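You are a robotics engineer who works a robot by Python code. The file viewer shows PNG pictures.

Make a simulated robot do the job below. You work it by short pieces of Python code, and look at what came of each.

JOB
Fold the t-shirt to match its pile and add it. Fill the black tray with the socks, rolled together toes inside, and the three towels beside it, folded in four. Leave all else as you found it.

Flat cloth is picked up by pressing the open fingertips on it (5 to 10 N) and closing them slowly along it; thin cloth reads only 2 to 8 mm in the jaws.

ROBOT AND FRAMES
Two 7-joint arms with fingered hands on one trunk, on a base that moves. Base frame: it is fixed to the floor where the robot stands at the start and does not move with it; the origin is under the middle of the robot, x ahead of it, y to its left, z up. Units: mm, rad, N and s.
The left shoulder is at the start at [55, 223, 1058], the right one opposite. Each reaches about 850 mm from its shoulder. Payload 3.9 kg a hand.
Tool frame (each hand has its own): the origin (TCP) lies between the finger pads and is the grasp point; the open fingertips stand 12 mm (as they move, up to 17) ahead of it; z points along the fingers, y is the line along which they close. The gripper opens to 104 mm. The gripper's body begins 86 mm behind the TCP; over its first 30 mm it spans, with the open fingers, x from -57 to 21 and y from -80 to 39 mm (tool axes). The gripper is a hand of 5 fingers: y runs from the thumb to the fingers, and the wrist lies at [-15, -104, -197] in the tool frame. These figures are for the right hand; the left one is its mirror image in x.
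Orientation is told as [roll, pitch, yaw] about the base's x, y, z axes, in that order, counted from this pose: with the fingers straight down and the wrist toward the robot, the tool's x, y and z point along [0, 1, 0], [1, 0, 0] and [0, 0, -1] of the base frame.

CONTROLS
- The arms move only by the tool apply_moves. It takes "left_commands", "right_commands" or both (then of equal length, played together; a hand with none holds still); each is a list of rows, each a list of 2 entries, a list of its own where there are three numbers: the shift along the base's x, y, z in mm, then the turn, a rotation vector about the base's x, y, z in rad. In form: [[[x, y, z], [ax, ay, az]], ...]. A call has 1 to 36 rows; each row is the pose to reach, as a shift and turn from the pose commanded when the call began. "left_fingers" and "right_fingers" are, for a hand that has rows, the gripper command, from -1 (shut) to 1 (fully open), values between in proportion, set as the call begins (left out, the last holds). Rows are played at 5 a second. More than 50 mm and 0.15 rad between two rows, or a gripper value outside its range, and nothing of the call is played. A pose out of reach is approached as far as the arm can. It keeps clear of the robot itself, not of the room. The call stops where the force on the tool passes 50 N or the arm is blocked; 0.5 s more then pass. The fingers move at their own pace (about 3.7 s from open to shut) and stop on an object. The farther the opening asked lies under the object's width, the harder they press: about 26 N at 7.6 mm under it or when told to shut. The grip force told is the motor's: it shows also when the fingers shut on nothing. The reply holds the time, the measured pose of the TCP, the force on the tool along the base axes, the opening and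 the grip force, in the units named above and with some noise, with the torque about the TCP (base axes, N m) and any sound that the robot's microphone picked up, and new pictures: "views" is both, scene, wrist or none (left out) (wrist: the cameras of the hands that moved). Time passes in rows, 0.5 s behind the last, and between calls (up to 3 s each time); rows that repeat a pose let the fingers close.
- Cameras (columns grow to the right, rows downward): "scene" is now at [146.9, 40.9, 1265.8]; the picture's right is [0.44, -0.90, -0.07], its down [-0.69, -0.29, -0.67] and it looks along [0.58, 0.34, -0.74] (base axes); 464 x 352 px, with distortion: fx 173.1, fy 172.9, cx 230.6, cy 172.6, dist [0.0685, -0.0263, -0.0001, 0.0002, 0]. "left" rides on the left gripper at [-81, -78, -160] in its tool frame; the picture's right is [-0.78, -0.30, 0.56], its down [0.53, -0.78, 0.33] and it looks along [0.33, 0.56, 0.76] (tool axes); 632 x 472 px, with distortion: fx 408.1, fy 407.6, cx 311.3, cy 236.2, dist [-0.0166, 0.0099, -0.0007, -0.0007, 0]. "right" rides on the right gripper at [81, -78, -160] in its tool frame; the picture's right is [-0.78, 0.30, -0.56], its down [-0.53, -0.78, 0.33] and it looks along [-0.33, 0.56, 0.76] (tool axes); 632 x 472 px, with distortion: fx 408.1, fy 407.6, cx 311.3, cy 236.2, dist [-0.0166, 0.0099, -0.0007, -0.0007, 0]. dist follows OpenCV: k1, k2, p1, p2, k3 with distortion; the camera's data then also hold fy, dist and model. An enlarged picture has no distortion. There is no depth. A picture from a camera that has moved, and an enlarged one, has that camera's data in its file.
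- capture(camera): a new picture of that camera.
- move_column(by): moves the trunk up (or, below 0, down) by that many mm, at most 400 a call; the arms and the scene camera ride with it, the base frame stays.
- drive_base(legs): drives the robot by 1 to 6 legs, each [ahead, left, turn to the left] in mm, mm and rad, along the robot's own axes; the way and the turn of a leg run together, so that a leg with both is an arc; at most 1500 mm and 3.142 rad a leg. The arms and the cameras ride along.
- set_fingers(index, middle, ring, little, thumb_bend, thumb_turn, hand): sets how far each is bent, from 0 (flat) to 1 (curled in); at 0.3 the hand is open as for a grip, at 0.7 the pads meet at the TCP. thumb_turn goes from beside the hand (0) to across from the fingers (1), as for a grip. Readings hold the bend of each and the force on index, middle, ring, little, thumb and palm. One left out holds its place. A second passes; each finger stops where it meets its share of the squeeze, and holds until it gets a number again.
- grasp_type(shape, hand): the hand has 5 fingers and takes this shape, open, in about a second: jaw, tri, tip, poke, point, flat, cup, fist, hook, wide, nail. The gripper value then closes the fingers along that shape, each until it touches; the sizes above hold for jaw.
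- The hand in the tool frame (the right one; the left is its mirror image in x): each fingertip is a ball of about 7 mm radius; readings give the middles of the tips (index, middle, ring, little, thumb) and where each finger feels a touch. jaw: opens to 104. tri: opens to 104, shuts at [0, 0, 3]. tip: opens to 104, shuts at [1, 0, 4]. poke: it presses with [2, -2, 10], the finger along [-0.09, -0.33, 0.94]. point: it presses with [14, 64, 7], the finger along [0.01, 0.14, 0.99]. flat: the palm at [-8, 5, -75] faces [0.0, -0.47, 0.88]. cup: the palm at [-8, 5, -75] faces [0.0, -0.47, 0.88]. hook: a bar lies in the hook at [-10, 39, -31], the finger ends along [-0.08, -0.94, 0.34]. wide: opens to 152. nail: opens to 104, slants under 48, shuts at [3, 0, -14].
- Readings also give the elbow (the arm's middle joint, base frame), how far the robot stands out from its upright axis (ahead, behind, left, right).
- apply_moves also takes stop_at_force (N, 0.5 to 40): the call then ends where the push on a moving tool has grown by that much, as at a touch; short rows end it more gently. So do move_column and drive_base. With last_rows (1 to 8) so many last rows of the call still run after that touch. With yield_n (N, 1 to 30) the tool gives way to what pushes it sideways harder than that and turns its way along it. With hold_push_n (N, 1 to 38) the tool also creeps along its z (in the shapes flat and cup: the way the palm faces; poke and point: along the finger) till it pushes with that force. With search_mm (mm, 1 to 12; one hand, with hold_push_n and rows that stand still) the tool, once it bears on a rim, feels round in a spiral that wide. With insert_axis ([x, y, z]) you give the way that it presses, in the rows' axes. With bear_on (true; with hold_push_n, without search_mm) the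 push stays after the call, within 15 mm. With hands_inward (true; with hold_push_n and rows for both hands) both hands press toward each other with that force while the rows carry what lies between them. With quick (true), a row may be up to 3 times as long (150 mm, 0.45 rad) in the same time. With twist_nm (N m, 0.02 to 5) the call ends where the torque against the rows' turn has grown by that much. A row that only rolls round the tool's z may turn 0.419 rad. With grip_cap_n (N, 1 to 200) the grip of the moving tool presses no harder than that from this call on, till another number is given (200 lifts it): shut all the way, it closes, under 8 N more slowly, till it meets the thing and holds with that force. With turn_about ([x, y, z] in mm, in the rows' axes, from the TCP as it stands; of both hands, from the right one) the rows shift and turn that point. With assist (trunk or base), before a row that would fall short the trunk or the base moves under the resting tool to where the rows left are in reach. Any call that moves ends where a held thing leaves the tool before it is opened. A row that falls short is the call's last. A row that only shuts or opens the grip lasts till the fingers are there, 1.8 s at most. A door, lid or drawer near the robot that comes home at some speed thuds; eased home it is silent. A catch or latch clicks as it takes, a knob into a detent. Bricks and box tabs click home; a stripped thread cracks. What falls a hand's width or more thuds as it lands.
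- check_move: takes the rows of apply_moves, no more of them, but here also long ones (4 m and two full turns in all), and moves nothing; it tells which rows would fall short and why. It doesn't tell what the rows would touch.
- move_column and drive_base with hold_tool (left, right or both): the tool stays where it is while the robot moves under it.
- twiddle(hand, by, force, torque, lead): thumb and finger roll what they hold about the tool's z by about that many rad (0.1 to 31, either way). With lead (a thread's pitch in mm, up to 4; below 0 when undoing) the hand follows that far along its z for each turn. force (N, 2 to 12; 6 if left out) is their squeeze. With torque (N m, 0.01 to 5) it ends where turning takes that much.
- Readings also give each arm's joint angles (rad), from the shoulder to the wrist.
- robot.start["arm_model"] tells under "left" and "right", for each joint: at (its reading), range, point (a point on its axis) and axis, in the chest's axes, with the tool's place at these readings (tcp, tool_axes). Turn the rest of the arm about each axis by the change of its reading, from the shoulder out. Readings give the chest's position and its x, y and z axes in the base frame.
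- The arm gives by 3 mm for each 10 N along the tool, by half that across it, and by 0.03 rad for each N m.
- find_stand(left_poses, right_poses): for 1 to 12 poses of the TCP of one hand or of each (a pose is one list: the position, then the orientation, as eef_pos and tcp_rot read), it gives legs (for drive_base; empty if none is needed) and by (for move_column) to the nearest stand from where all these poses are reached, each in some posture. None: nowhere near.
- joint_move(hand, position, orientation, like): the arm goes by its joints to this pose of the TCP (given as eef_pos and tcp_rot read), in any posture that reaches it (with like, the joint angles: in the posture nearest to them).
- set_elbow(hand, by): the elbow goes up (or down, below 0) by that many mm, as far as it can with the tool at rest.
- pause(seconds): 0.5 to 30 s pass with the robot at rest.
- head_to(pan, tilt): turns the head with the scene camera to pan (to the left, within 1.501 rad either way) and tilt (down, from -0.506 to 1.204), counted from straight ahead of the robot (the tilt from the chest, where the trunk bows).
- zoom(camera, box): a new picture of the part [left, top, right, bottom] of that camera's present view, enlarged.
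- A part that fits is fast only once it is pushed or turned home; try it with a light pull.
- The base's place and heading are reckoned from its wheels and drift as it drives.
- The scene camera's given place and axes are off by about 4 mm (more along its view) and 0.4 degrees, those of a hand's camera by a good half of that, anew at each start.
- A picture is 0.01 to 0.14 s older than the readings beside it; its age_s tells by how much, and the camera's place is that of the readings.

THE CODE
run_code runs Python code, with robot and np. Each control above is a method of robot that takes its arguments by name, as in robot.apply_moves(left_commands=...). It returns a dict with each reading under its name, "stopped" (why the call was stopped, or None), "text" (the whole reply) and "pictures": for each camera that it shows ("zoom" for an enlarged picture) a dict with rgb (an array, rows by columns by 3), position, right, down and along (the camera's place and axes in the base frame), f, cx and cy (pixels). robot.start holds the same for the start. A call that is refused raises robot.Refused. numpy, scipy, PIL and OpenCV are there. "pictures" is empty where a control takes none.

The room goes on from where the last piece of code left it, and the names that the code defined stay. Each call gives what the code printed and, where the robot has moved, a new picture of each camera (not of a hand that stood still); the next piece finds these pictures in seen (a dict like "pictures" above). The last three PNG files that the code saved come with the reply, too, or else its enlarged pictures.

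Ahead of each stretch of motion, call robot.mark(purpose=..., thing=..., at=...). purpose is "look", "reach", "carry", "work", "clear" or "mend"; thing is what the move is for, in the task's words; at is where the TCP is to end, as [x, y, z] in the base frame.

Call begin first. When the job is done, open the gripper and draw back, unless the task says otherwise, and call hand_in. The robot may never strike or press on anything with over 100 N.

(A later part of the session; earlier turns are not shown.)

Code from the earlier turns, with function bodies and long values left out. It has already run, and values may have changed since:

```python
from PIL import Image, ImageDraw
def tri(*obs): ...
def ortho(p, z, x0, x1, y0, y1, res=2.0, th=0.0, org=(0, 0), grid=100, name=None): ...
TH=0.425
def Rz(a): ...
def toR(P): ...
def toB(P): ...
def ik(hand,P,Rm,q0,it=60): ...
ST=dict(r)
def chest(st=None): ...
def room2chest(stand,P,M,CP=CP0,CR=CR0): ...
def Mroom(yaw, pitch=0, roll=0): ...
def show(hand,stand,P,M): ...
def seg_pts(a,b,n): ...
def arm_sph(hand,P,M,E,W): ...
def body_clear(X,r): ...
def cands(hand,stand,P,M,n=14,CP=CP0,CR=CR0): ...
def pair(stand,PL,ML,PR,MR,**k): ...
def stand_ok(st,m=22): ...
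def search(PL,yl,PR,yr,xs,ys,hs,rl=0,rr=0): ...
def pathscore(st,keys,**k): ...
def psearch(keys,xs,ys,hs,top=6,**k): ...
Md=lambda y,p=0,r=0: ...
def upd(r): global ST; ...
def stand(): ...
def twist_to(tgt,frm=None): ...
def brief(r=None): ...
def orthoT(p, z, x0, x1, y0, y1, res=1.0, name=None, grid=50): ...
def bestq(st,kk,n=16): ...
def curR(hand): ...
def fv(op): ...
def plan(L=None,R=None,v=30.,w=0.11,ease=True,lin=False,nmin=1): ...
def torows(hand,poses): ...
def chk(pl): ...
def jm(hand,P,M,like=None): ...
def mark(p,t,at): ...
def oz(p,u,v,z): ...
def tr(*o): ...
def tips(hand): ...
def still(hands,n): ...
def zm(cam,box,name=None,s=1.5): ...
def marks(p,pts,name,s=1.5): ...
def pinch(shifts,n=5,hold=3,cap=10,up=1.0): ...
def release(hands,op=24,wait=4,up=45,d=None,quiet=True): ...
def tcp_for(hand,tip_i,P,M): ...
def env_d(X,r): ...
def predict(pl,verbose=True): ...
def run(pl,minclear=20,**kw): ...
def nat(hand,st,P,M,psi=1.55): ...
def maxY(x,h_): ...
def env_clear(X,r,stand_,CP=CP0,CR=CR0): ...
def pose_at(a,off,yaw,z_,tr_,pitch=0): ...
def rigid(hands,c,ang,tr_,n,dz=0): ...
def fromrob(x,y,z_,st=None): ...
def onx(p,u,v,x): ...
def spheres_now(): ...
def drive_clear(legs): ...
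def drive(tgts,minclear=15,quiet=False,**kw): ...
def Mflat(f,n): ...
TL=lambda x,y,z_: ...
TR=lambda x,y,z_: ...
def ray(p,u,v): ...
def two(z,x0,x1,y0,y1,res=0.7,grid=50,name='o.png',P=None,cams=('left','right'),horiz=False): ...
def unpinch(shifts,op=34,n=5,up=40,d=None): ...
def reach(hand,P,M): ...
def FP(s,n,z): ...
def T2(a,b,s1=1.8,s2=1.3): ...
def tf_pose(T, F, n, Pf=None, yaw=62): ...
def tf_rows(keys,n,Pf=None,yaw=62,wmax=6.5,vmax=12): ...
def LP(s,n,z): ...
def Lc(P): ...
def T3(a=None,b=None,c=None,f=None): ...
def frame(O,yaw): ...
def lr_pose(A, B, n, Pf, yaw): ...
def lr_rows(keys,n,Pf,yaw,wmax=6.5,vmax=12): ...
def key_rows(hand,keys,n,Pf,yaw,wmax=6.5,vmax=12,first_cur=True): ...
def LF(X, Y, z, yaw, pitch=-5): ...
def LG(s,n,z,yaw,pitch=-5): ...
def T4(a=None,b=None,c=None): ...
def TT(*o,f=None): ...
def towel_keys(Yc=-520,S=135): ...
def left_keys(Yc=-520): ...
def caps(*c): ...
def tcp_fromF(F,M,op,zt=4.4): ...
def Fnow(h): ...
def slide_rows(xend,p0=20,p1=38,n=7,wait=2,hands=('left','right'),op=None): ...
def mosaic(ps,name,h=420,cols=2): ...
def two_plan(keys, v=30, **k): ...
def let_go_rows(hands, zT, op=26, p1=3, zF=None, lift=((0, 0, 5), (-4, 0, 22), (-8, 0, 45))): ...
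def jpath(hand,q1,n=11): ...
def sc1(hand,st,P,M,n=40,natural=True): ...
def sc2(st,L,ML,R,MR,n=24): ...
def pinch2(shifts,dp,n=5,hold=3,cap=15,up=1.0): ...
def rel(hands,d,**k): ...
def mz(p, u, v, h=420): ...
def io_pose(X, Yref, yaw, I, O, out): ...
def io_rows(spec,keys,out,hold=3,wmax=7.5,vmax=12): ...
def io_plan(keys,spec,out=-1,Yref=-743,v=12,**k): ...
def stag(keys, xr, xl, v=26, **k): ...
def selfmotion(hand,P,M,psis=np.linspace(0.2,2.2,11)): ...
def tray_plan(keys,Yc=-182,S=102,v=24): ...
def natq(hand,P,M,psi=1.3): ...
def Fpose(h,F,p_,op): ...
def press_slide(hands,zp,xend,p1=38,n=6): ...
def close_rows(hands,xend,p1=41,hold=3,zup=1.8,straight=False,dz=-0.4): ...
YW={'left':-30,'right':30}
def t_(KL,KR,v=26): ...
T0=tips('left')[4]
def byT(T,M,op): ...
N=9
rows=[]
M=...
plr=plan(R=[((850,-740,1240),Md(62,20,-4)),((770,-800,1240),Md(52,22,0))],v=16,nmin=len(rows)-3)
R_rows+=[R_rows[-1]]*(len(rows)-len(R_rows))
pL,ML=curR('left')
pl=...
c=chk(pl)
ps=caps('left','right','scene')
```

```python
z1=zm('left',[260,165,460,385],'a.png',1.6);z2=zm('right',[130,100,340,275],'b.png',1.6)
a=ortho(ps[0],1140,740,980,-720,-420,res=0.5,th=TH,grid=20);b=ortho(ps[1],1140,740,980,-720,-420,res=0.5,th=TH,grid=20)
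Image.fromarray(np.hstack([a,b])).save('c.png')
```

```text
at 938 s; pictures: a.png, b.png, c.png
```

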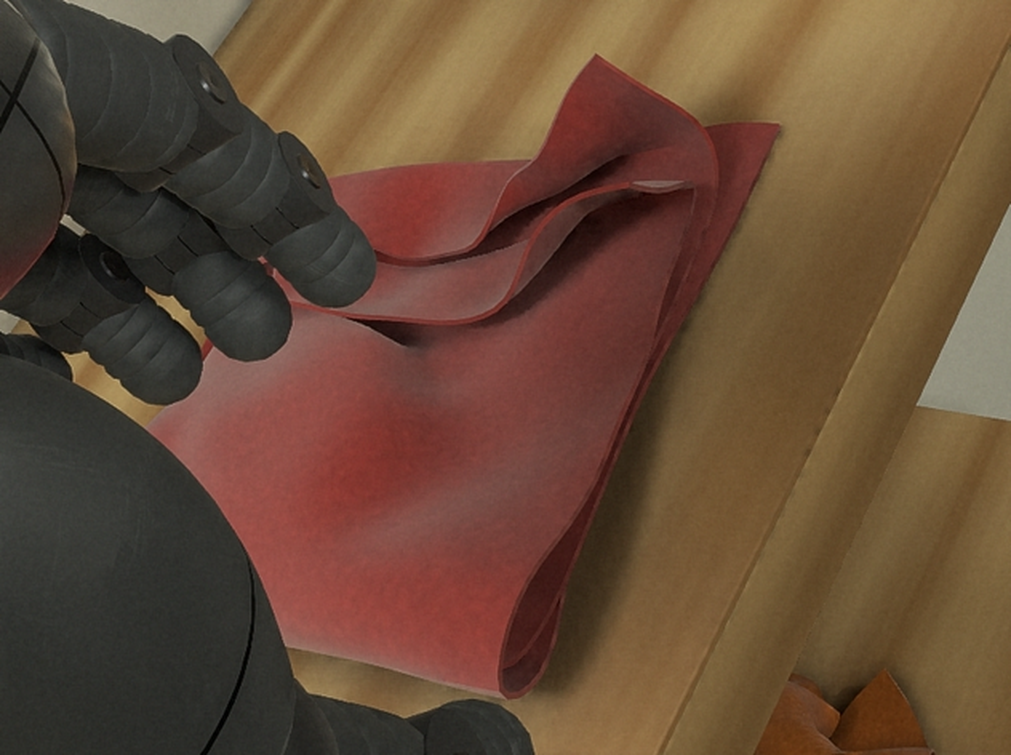

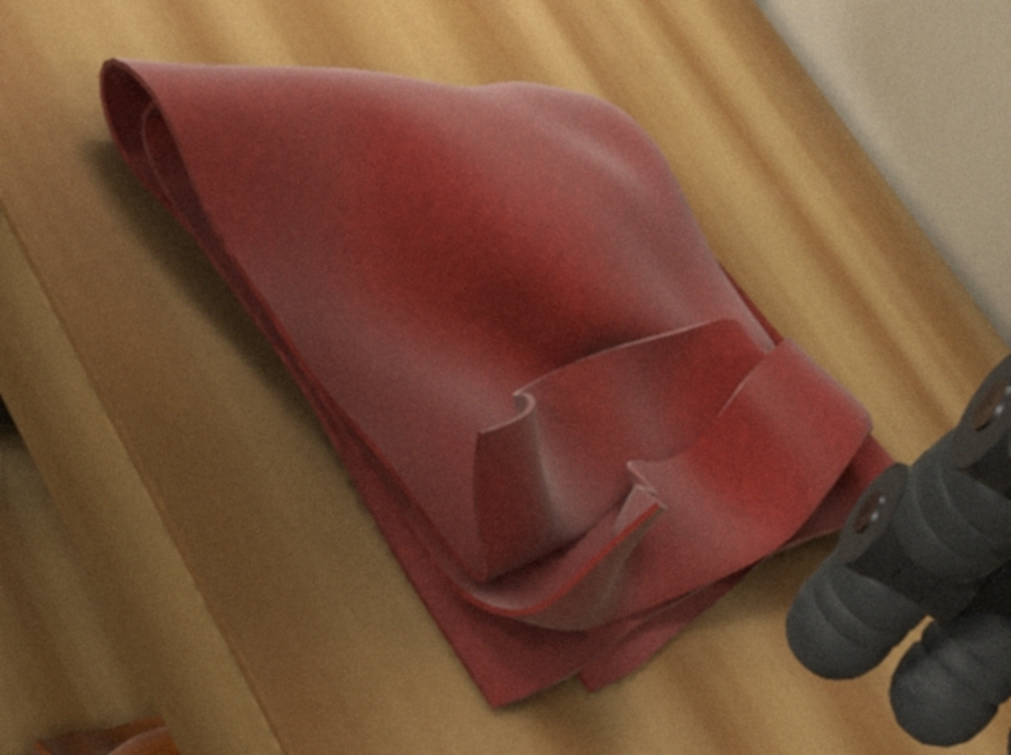

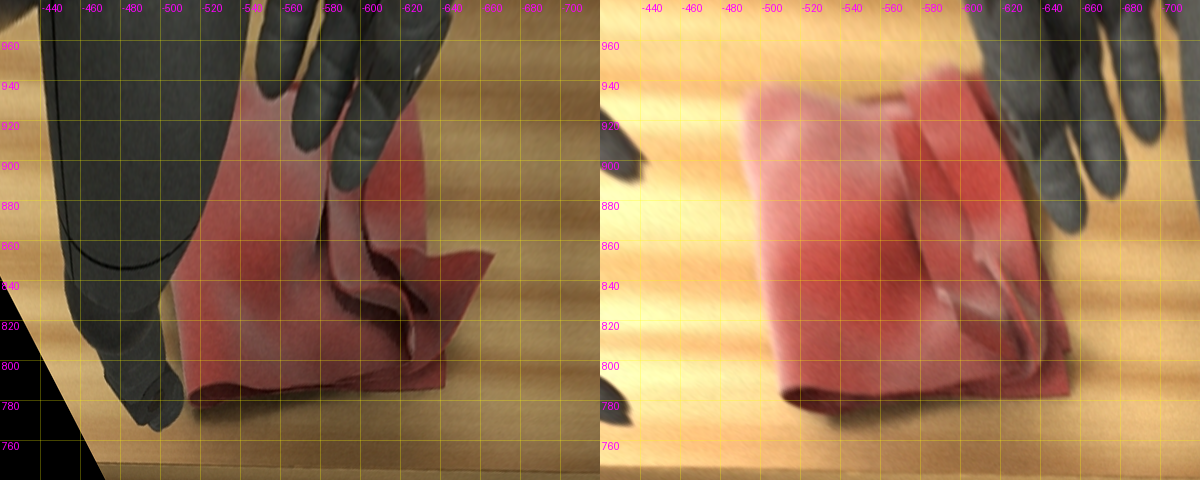

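```python
def poly_tri(pa,A,pb,B,sa=1,sb=1,n=30):
    B=np.array(B,float)/sb;Bs=np.vstack([np.linspace(B[i],B[i+1],n) for i in range(len(B)-1)])
    for u,v in np.array(A,float)/sa:
        best=min(((tri((pa,u,v),(pb,x,y))) for x,y in Bs),key=lambda t:t[1][0]+1e-3*0)
        es=[(tri((pa,u,v),(pb,x,y))) for x,y in Bs[::2]]
        X,e=min(es,key=lambda t:t[1][0]);print((u*sa,v*sa),toR(X).round(1),e)
print('B edge');poly_tri(z1,[(692,185),(560,205),(510,295),(420,320),(330,315)],z2,[(480,433),(525,420),(522,393),(600,355),(735,320),(775,345)],1.6,1.6,12)
print('A corner',tr((z1,597/1.6,55/1.6),(z2,663/1.6,505/1.6)))
print('bottom A',tr((z1,780/1.6,125/1.6),(z2,495/1.6,707/1.6)))
print('loop top',tr((z1,503/1.6,650/1.6),(z2,135/1.6,72/1.6)),'loop left',tr((z1,512/1.6,697/1.6),(z2,105/1.6,65/1.6)))
print('dent',tr((z1,405/1.6,343/1.6),(z2,545/1.6,365/1.6)))
```

```text
B edge
(np.float64(692.0), np.float64(185.0)) [ 788.4 -615.2 1157. ] [4.2, 4.2]
(np.float64(560.0), np.float64(205.0)) [ 811.1 -605.1 1159.5] [0.4, 0.4]
(np.float64(510.0), np.float64(295.0)) [ 829.7 -592.1 1143.2] [0.2, 0.2]
(np.float64(420.0), np.float64(320.0)) [ 854.8 -583.3 1143.2] [0.6, 0.6]
(np.float64(330.0), np.float64(315.0)) [ 881.3 -578.9 1146.8] [0.1, 0.1]
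A corner (array([ 813.4, -637.8, 1167.9]), [0.5, 0.5])
bottom A (array([ 794.6, -649.7, 1130.1]), [0.6, 0.6])
loop top (array([ 780.7, -519.6, 1145.5]), [0.2, 0.2]) loop left (array([ 778.9, -513.9, 1141. ]), [0.3, 0.3])
dent (array([ 854.5, -577.5, 1138.1]), [3.9, 3.9])
at 938 s; pictures: none, as the robot has not moved
```

```python
YW['left']=-30;YW['right']=30
PL1,ML1=Fpose('left',(803,-541,1162),22,76);PL2,_=Fpose('left',(803,-541,1141.5),22,76)
MRk=Md(85,0,0);PRk=tcp_fromF((862,-567,1146.5),MRk,62)
pl=plan(L=[(PL1+[-4,2,14],Md(-35,22)),(PL1,ML1),(PL2+[0,0,6],ML1),(PL2,ML1)],R=[((815,-665,1208),Md(66,12)),(PRk+[-4,-4,42],Md(82,3)),(PRk+[0,0,16],MRk),(PRk+[0,0,7],MRk)],v=24,w=0.13)
c=chk(pl);print(c);predict(pl);print(PL2,PRk)
sw={'right':[(PRk+[0,-y,0],MRk) for y in (0,30,60,90,115)]};print(chk({'right':pl['right']+sw['right']}))
```

```text
['every row is in reach']
pred left {} elbow end [ 594. -135. 1369.] q [ 1.87  0.13 -1.91  1.76  0.68 -0.92  1.61]
pred right {} elbow end [ 569. -758. 1310.] q [ 1.68  0.54 -1.5   0.77  2.15 -1.51 -1.23]
[ 765.2  -519.18 1128.61] [ 858.66 -605.15 1150.9 ]
['every row is in reach']
at 938 s; pictures: scene
```

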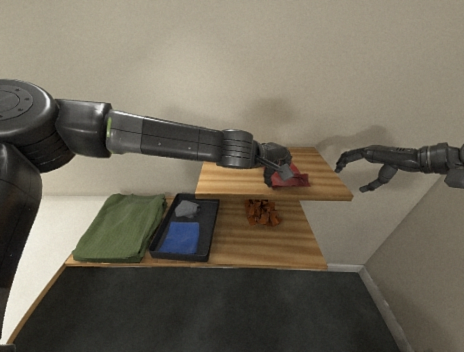

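```python
mark('reach','red towel',PRk)
r=run(pl,lf=76,rf=62,hold=1)
print(tips('left'),tips('right'))
ps=caps('left','right','scene');zs=zm('scene',[240,140,340,215],'b.png',2)
```

```text
["left joints allow a turn about the tool's z of: [2.269, -2.094]", "right joints allow a turn about the tool's z of: [3.491, -0.175]", 'stops so far: 2, the hardest at 82 N']
L [ 765.2 -519.2 1129.3] ypr [-30.  22.  -0.] F [-0.1  0.   0.7] open 74.7 grip 0.0 ff [0.1, 0.0, 0.0, 0.0, 0.1, 0.0] q [ 1.87  0.12 -1.91  1.75  0.69 -0.93  1.61] elb [ 593. -133. 1371.]
R [ 859.1 -605.1 1158. ] ypr [85.  0.  0.] F [0.2 0.  0.2] open 60.7 grip 0.1 ff [0.0, 0.0, 0.0, 0.0, 0.0, 0.0] q [ 1.69  0.55 -1.53  0.77  2.18 -1.51 -1.24] elb [ 566. -755. 1315.]
stand 266 -377 0.2 chest z 1279.4 t 940.8
[[ 800.6 -546.2 1142.8]
 [ 808.3 -531.5 1142.2]
 [ 815.  -517.2 1145.2]
 [ 819.  -502.3 1159.7]
 [ 729.1 -498.6 1109.1]] [[ 856.9 -566.4 1154.1]
 [ 872.9 -568.7 1154.8]
 [ 890.1 -567.7 1157.5]
 [ 905.6 -569.  1168.6]
 [ 856.5 -644.5 1155.2]]
at 941 s; pictures: scene, right, left, b.png
```

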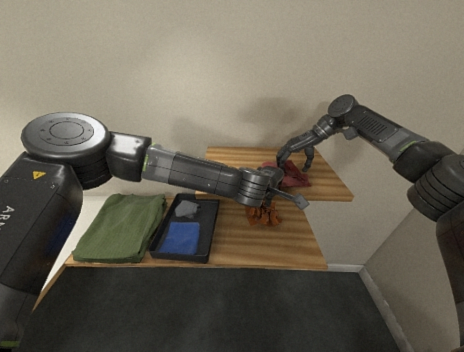

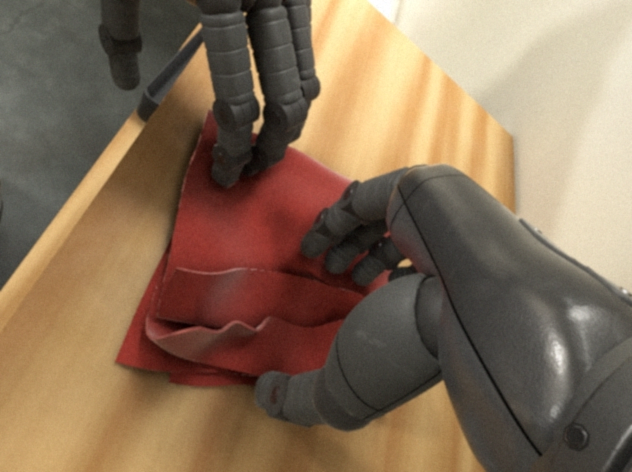

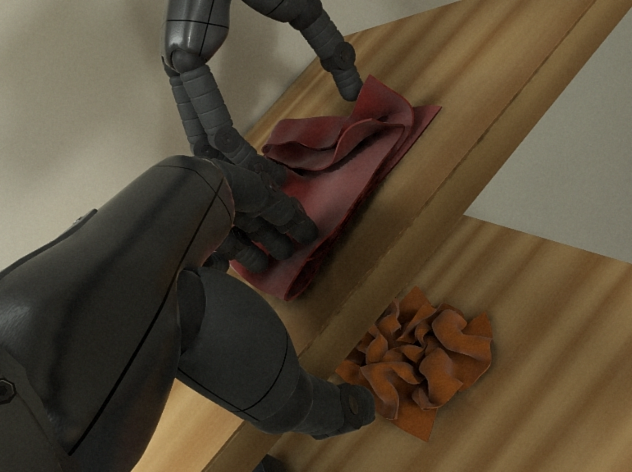

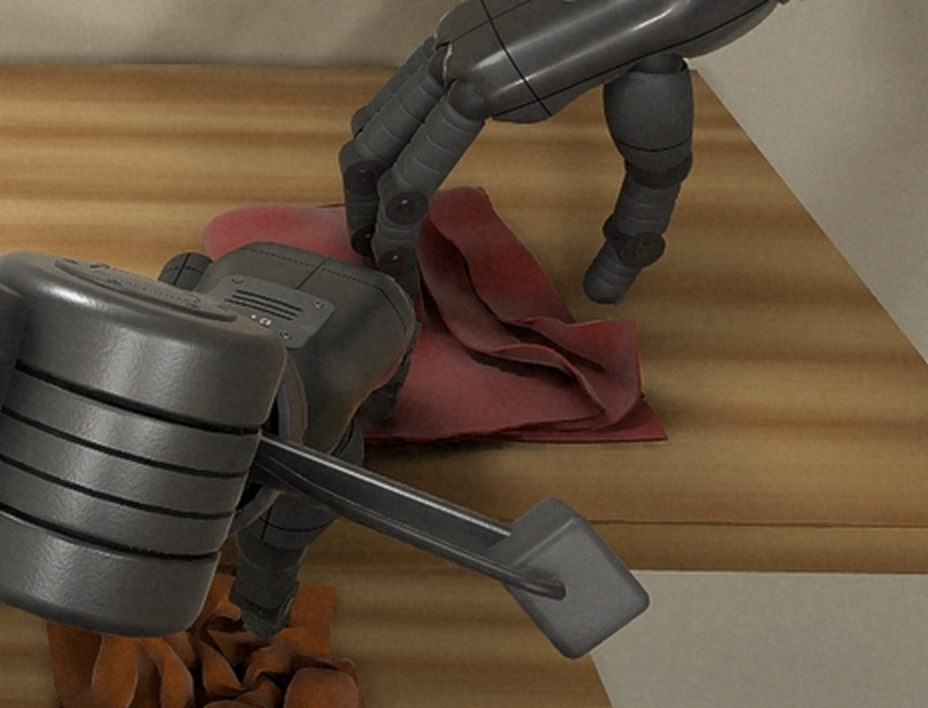

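```python
pL,ML=curR('left');pR,MR=curR('right');Mr=Md(85,-2,0)
P0=tcp_fromF((864,-566,1144.0),Mr,61)
ys=[0,0,5,13,22,32,43,55,67,79,90,98];zs_=[4,0,0,0,0.5,1.5,2,2,1.5,1,1,2]
rows=[(P0+[0,-y,z],Mr) for y,z in zip(ys,zs_)]
pl={'left':[(pL+[0,0,-2.8],ML)]*len(rows),'right':rows}
mark('work','red towel',rows[-1][0])
r=run(pl)
ps=caps('left','right','scene');zs=zm('scene',[240,140,340,215],'b.png',2)
```

```text
["left joints allow a turn about the tool's z of: [2.269, -2.094]", "right joints allow a turn about the tool's z of: [3.665, 0.0]", 'stops so far: 2, the hardest at 82 N']
L [ 765.7 -519.3 1127.6] ypr [-30.  22.  -0.] F [0.2 0.1 3.5] open 75.1 grip 0.0 ff [0.1, 0.0, 0.1, 0.0, 0.0, 0.0] q [ 1.87  0.13 -1.91  1.75  0.68 -0.93  1.61] elb [ 593. -133. 1369.]
R [ 860.4 -701.2 1151.6] ypr [85. -2. -0.] F [ 0.1  0.3 -0.1] open 62.2 grip 0.1 ff [0.1, 0.0, 0.1, 0.0, 0.0, 0.1] q [ 1.68  0.55 -1.49  0.47  2.11 -1.68 -1.48] elb [ 566. -755. 1313.]
stand 266 -377 0.2 chest z 1279.3 t 944.0
at 944 s; pictures: scene, right, b.png
```

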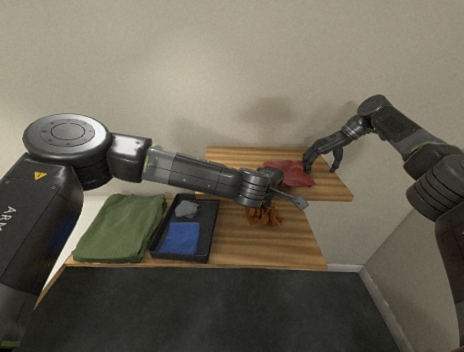

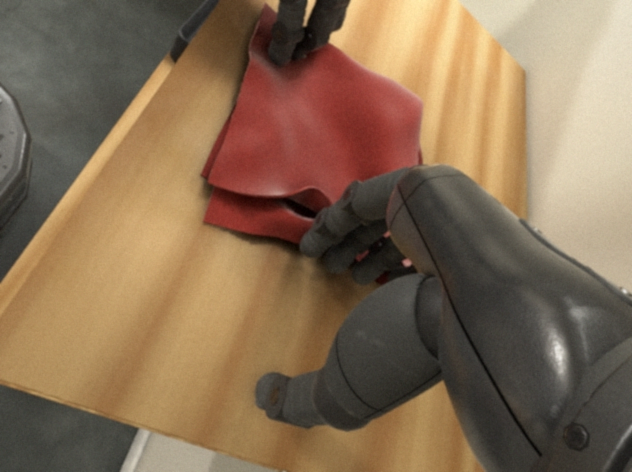

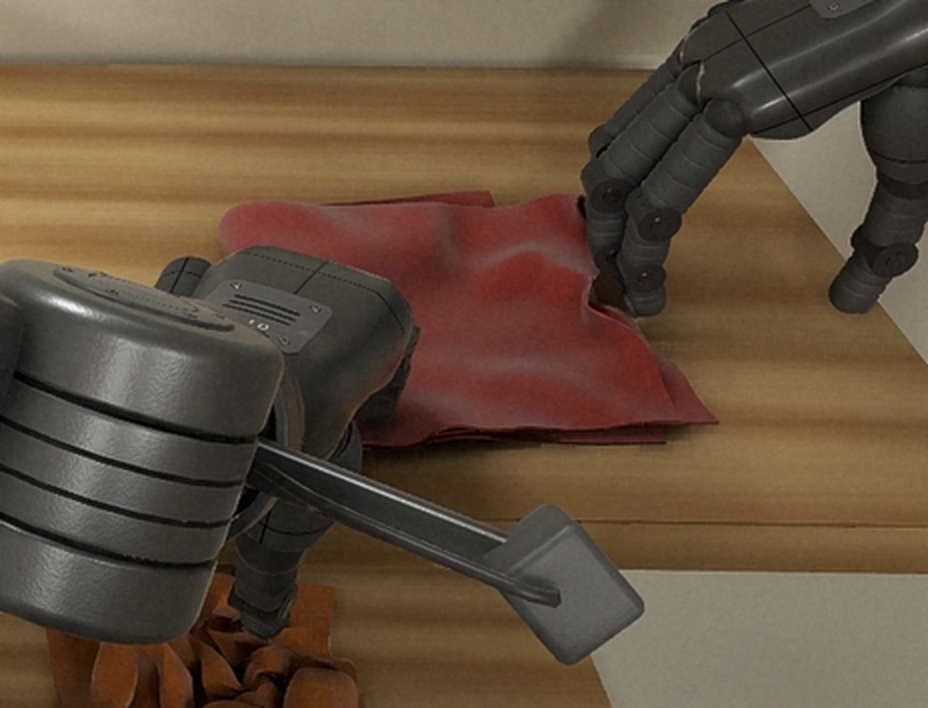

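```python
pR,MR=curR('right')
PR1,MR1=Fpose('right',(806,-640,1178),22,76)
pl=plan(R=[(pR+[-3,-6,18],MR),((820,-700,1190),Md(62,10)),(PR1,MR1)],v=26,w=0.14)
c=chk(pl);print(c);predict(pl)
mark('reach','red towel',PR1)
r=run(pl,rf=76)
ps=caps('left','right','scene');zs=zm('scene',[240,140,340,215],'b.png',2)
```

```text
['every row is in reach']
pred right {} elbow end [ 372. -921. 1286.] q [ 1.66  1.35 -1.58  1.97  1.47 -0.62  0.17]
["right joints allow a turn about the tool's z of: [2.618, -3.142]", 'stops so far: 2, the hardest at 82 N']
L [ 765.7 -519.3 1127.4] ypr [-30.  22.  -0.] F [ 0.4 -0.4  3.5] open 74.4 grip 0.1 ff [0.1, 0.0, 0.0, 0.1, 0.0, 0.0] q [ 1.87  0.13 -1.91  1.75  0.68 -0.92  1.61] elb [ 593. -132. 1369.]
R [ 767.5 -661.2 1165.6] ypr [30. 22. -0.] F [0.1 0.2 0. ] open 75.8 grip 0.0 ff [0.1, 0.1, 0.1, 0.1, 0.0, 0.1] q [ 1.7   1.35 -1.61  1.97  1.48 -0.61  0.16] elb [ 369. -917. 1291.]
stand 266 -377 0.2 chest z 1279.4 t 946.6
at 947 s; pictures: scene, right, b.png
```

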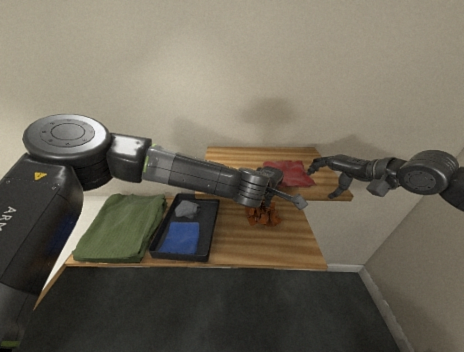

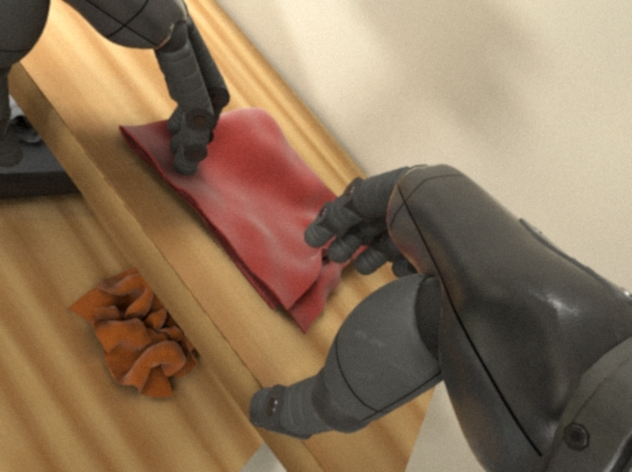

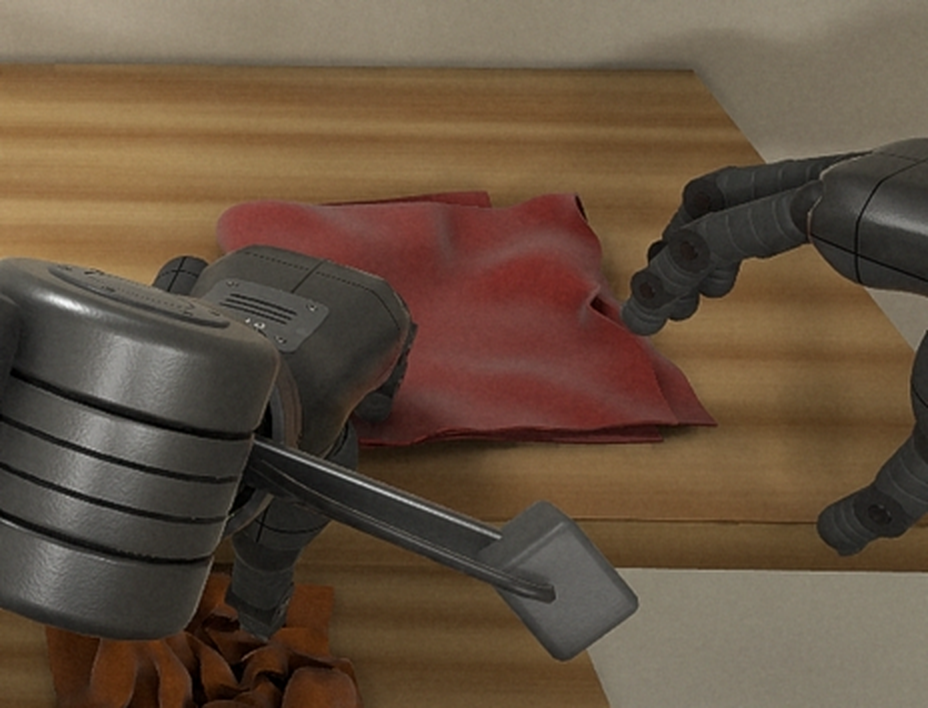

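```python
a=ortho(zs,1137,740,980,-720,-460,res=0.5,th=TH,grid=20);b=ortho(ps[1],1137,740,980,-720,-460,res=0.5,th=TH,grid=20)
Image.fromarray(np.hstack([a,b])).save('c.png')
z2=zm('right',[110,90,400,340],'b.png',1.7);z1=zm('left',[220,70,470,310],'a.png',1.7)
```

```text
at 947 s; pictures: c.png, b.png, a.png
```

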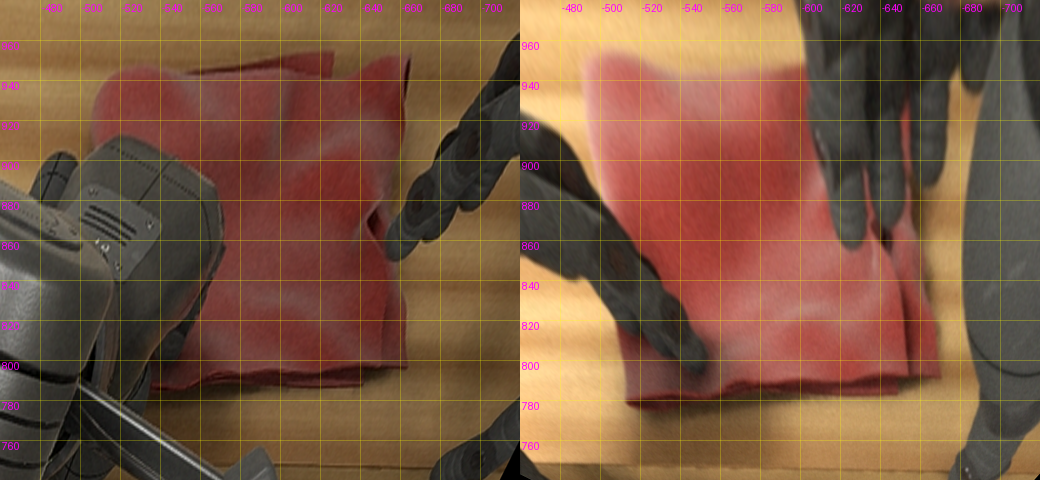

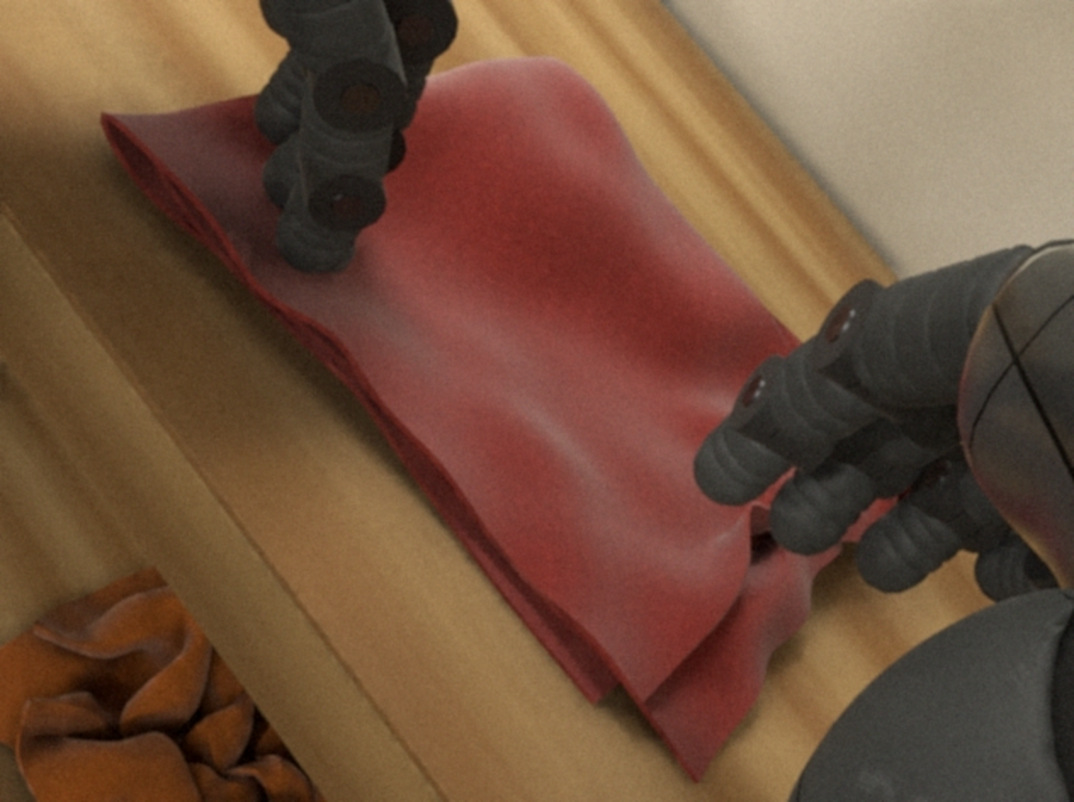

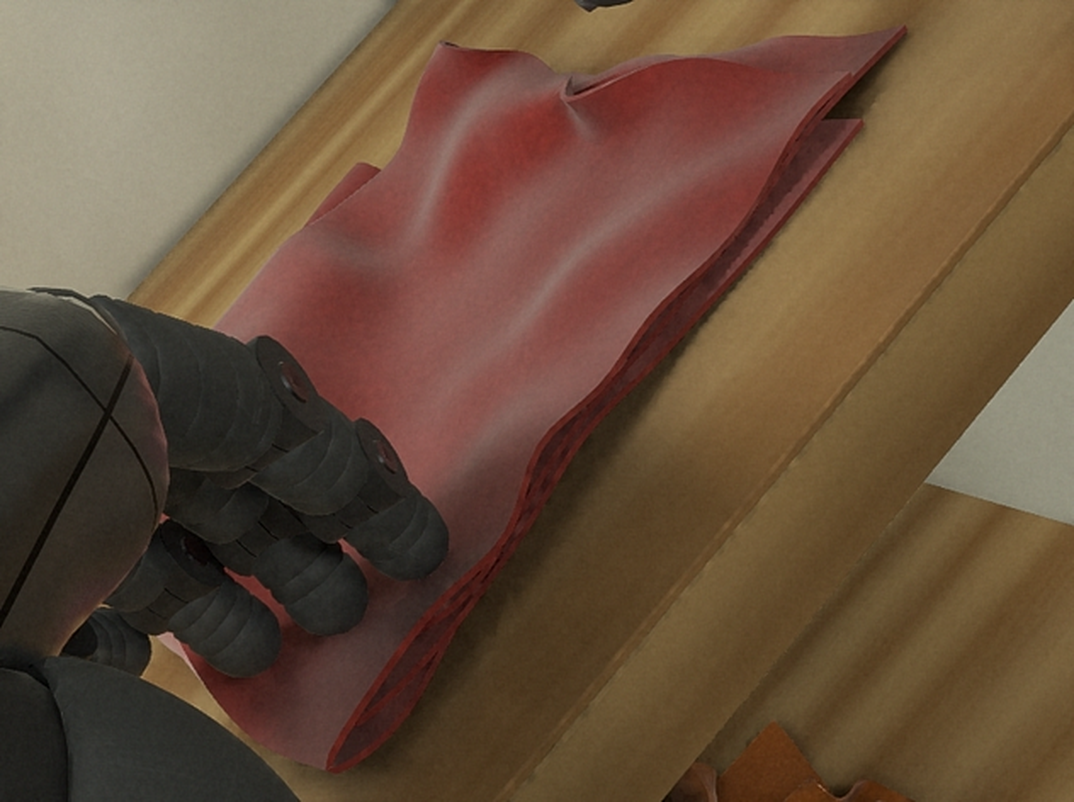

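```python
def slide_straight(ends,zp,p1,n=8,pre=None):
    pl={}
    for h,Fe in ends.items():
        p,M=curR(h);F=Fnow(h);off=M.T@(F-p);p0=np.degrees(np.arcsin(M[2,1]))
        F0=np.array(pre[h][-1],float) if pre and h in pre else np.array([F[0],F[1],zp[h]])
        npre=max(len(v) for v in pre.values()) if pre else 1
        rows=[(np.array(q,float)-M@off,M) for q in pre[h]] if pre and h in pre else [(F0-M@off,M)]*npre
        for i in range(1,n+1):
            f=i/n;f=f*f*(3-2*f)*.5+.5*f;Mi=Md(YW[h],p0+(p1-p0)*f)
            Fi=F0+(np.array([Fe[0],Fe[1],zp[h]])-F0)*f;rows.append((Fi-Mi@off,Mi))
        pl[h]=rows
    return pl
print(Fnow('left'),Fnow('right'))
pl=slide_straight({'left':(758,-539),'right':(757,-628)},{'left':1139.3,'right':1139.6},50,n=9,pre={'right':[(810,-632,1164),(813,-628,1150),(813,-628,1142.5),(813,-628,1139.6)]})
c=chk(pl);print(c);predict(pl)
```

```text
[ 803.66 -541.12 1140.73] [ 805.04 -639.16 1178.76]
['every row is in reach']
pred left {} elbow end [ 606. -131. 1280.] q [ 1.59  0.14 -2.02  1.97 -0.21 -1.33  1.99]
pred right {} elbow end [ 293. -925. 1200.] q [-0.07  1.35 -0.24  2.15 -1.01 -0.12  2.23]
at 947 s; pictures: scene
```

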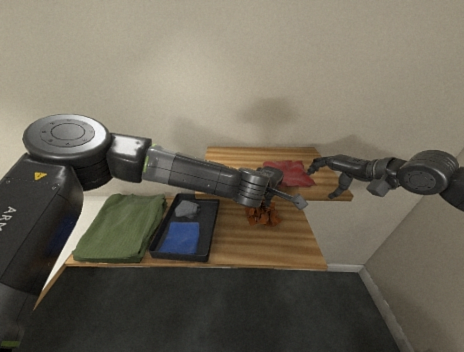

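```python
def qpath(pl,step=3):
    CPc,CRc=chest()
    for k,x in pl.items():
        q=np.array(ST[k+'_joint angles']);print(k,q.round(2))
        for i,(p,M) in enumerate(x):
            q,e=ik(k,CRc.T@(toB(p)-CPc),CRc.T@Rz(TH)@M,q,it=15)
            if i%step==step-1 or i==len(x)-1: print('  ',i,p.round(),q.round(2))
for dy,p1 in ((0,42),(70,44),(110,44)):
    pl=slide_straight({'left':(758,-539+dy),'right':(757,-628+dy)},{'left':1139.3,'right':1139.6},p1,n=9,pre={'right':[(810,-632,1164),(813,-628,1150),(813,-628,1142.5),(813,-628,1139.6)]})
    print(dy,p1,chk(pl));qpath(pl,4)
print([ (j['range']) for j in robot.start['arm_model']['right']['joints']] if isinstance(robot.start['arm_model']['right'],dict) and 'joints' in robot.start['arm_model']['right'] else robot.start['arm_model']['right'])
```

```text
0 42 ['every row is in reach']
left [ 1.87  0.13 -1.91  1.75  0.68 -0.92  1.61]
   3 [ 766. -519. 1126.] [ 1.86  0.13 -1.91  1.75  0.67 -0.92  1.61]
   7 [ 748. -520. 1120.] [ 1.78  0.16 -1.92  1.88  0.37 -1.06  1.79]
   11 [ 729. -521. 1113.] [ 1.69  0.15 -1.96  1.98  0.06 -1.23  1.92]
   12 [ 726. -521. 1112.] [ 1.67  0.15 -1.97  1.99  0.02 -1.25  1.93]
right [ 1.7   1.35 -1.61  1.97  1.48 -0.61  0.16]
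   3 [ 775. -650. 1126.] [ 1.63  1.31 -1.66  1.96  1.34 -0.52  0.26]
   7 [ 753. -649. 1120.] [ 1.52  1.42 -1.66  2.08  1.04 -0.31  0.49]
   11 [ 729. -647. 1113.] [ 1.03  1.51 -1.31  2.17 -0.11 -0.15  1.53]
   12 [ 725. -646. 1112.] [ 0.91  1.52 -1.22  2.18 -0.42 -0.15  1.82]
70 44 ['every row is in reach']
left [ 1.87  0.13 -1.91  1.75  0.68 -0.92  1.61]
   3 [ 766. -519. 1126.] [ 1.86  0.13 -1.91  1.75  0.67 -0.92  1.61]
   7 [ 749. -490. 1119.] [ 1.78  0.25 -1.94  1.96  0.31 -1.05  1.79]
   11 [ 730. -456. 1111.] [ 1.67  0.36 -2.    2.13 -0.08 -1.2   1.91]
   12 [ 727. -451. 1110.] [ 1.65  0.38 -2.01  2.14 -0.13 -1.22  1.93]
right [ 1.7   1.35 -1.61  1.97  1.48 -0.61  0.16]
   3 [ 775. -650. 1126.] [ 1.63  1.31 -1.66  1.96  1.34 -0.52  0.26]
   7 [ 754. -618. 1119.] [ 1.46  1.36 -1.6   2.13  0.77 -0.36  0.76]
   11 [ 730. -581. 1112.] [ 1.    1.36 -1.3   2.26 -0.12 -0.38  1.48]
   12 [ 726. -576. 1111.] [ 0.94  1.35 -1.26  2.28 -0.23 -0.4   1.56]
110 44 ['every row is in reach']
left [ 1.87  0.13 -1.91  1.75  0.68 -0.92  1.61]
   3 [ 766. -519. 1126.] [ 1.86  0.13 -1.91  1.75  0.67 -0.92  1.61]
   7 [ 749. -472. 1119.] [ 1.78  0.3  -1.95  2.    0.29 -1.04  1.79]
   11 [ 730. -419. 1111.] [ 1.67  0.49 -2.01  2.19 -0.13 -1.15  1.9 ]
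   12 [ 727. -411. 1110.] [ 1.65  0.52 -2.03  2.21 -0.19 -1.16  1.91]
right [ 1.7   1.35 -1.61  1.97  1.48 -0.61  0.16]
   3 [ 775. -650. 1126.] [ 1.63  1.31 -1.66  1.96  1.34 -0.52  0.26]
   7 [ 754. -601. 1119.] [ 1.43  1.33 -1.58  2.15  0.67 -0.41  0.86]
   11 [ 730. -544. 1112.] [ 1.04  1.25 -1.33  2.29 -0.09 -0.52  1.43]
   12 [ 726. -536. 1111.] [ 0.99  1.23 -1.31  2.31 -0.17 -0.54  1.47]
{'at': [2.64924, 0.09076, -1.51093, 1.21964, -1.33832, 1.74131, -1.98287], 'range': [[-1.15192, 2.96706], [-0.40143, 2.56563], [-2.56563, 2.56563], [0.03491, 2.51327], [-2.86234, 2.86234], [-2.00713, 2.00713], [-3.00197, 3.00197]], 'point': [[39.5, -155.7, 0.2], [39.6, -225.2, 0.1], [85.8, -234.3, 86.4], [193.5, -235.6, 289.8], [217.1, -156.9, 344.8], [248.4, 28.4, 428.1], [287.9, 28.6, 389.9]], 'axis': [[0.0003, -1.0, -0.002], [0.8814, 0.0013, -0.4723], [0.4704, -0.0923, 0.8776], [-0.8824, -0.0608, 0.4665], [0.1522, 0.9015, 0.4053], [-0.6366, 0.403, -0.6575], [0.7193, 0.0027, -0.6947]], 'slides': [False, False, False, False, False, False, False], 'tcp': [382.4, 44.1, 249.7], 'tool_axes': [[0.0, 1.0, 0.0038], [0.9877, -0.0006, 0.1563], [0.1563, 0.0038, -0.9877]]}
at 947 s; pictures: scene
```

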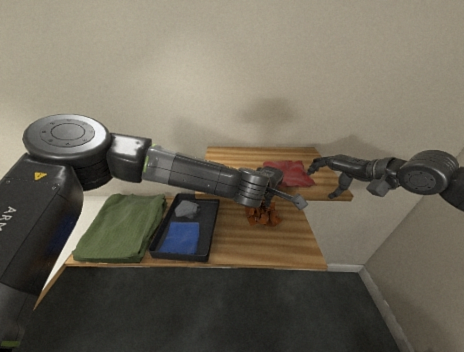

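```python
pl=slide_straight({'left':(760,-449),'right':(758,-538)},{'left':1139.2,'right':1139.4},44,n=10,pre={'right':[(810,-632,1164),(813,-628,1150),(813,-628,1142.5),(813,-628,1139.4)]})
mark('work','red towel',pl['right'][-1][0])
r=run(pl);print(tips('left'),tips('right'))
ps=caps('left','right','scene');mosaic([zm('left',[220,100,520,380]),zm('right',[100,100,400,380])],'a.png',h=480)
```

```text
["left joints allow a turn about the tool's z of: [4.363, -1.222]", "right joints allow a turn about the tool's z of: [2.094, -5.061]", 'stops so far: 2, the hardest at 82 N']
L [ 728.3 -431.9 1111.2] ypr [-30.  44.   0.] F [ 0.4 -1.   3.9] open 75.5 grip 0.0 ff [0.0, 0.1, 0.0, 0.1, 0.1, 0.1] q [ 1.66  0.44 -2.02  2.17 -0.16 -1.2   1.93] elb [ 582.  -33. 1297.]
R [ 727.1 -555.8 1112.2] ypr [30. 44.  0.] F [ 0.5 -0.1  1.6] open 76.6 grip 0.0 ff [0.0, 0.0, 0.1, 0.0, 0.1, 0.1] q [ 0.97  1.3  -1.29  2.29 -0.22 -0.46  1.54] elb [ 369. -912. 1225.]
stand 266 -377 0.2 chest z 1279.4 t 949.9
[[ 756.3 -455.2 1140.4]
 [ 764.1 -440.2 1139.6]
 [ 770.  -424.5 1143.2]
 [ 769.4 -408.  1154.1]
 [ 701.8 -416.6 1076.6]] [[ 754.8 -533.1 1141. ]
 [ 763.2 -547.4 1140.5]
 [ 768.9 -563.3 1144.1]
 [ 769.4 -579.8 1154.6]
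 [ 700.3 -571.1 1077.4]]
at 950 s; pictures: scene, right, left, a.png
```

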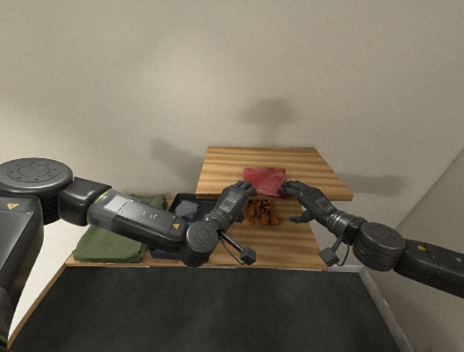

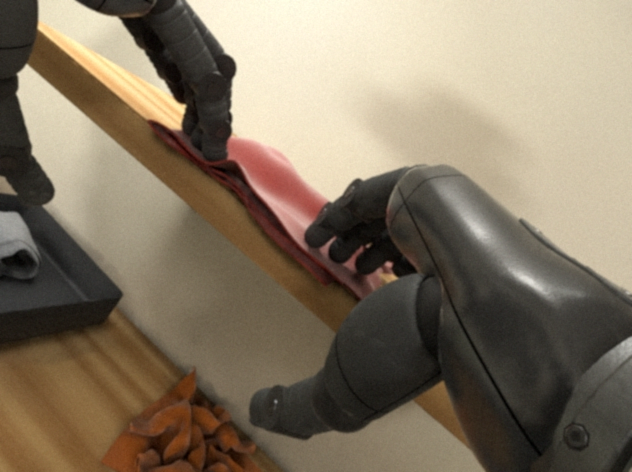

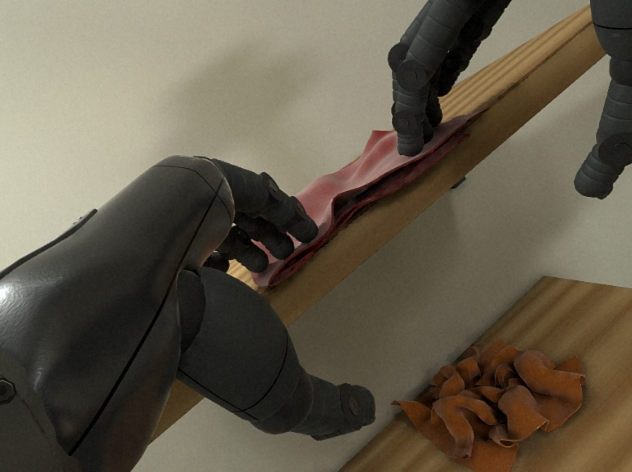

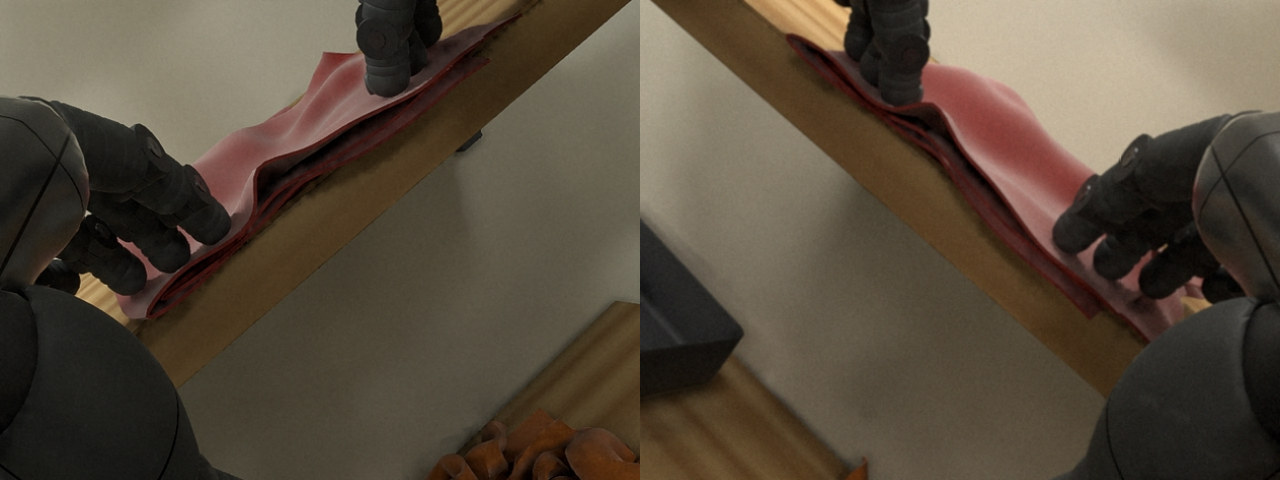

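```python
zl=zm('left',[240,90,520,310],'a.png',1.7);zr=zm('right',[130,100,410,320],'b.png',1.7);zs=zm('scene',[230,160,300,210],'c.png',2)
```

```text
at 950 s; pictures: a.png, b.png, c.png
```

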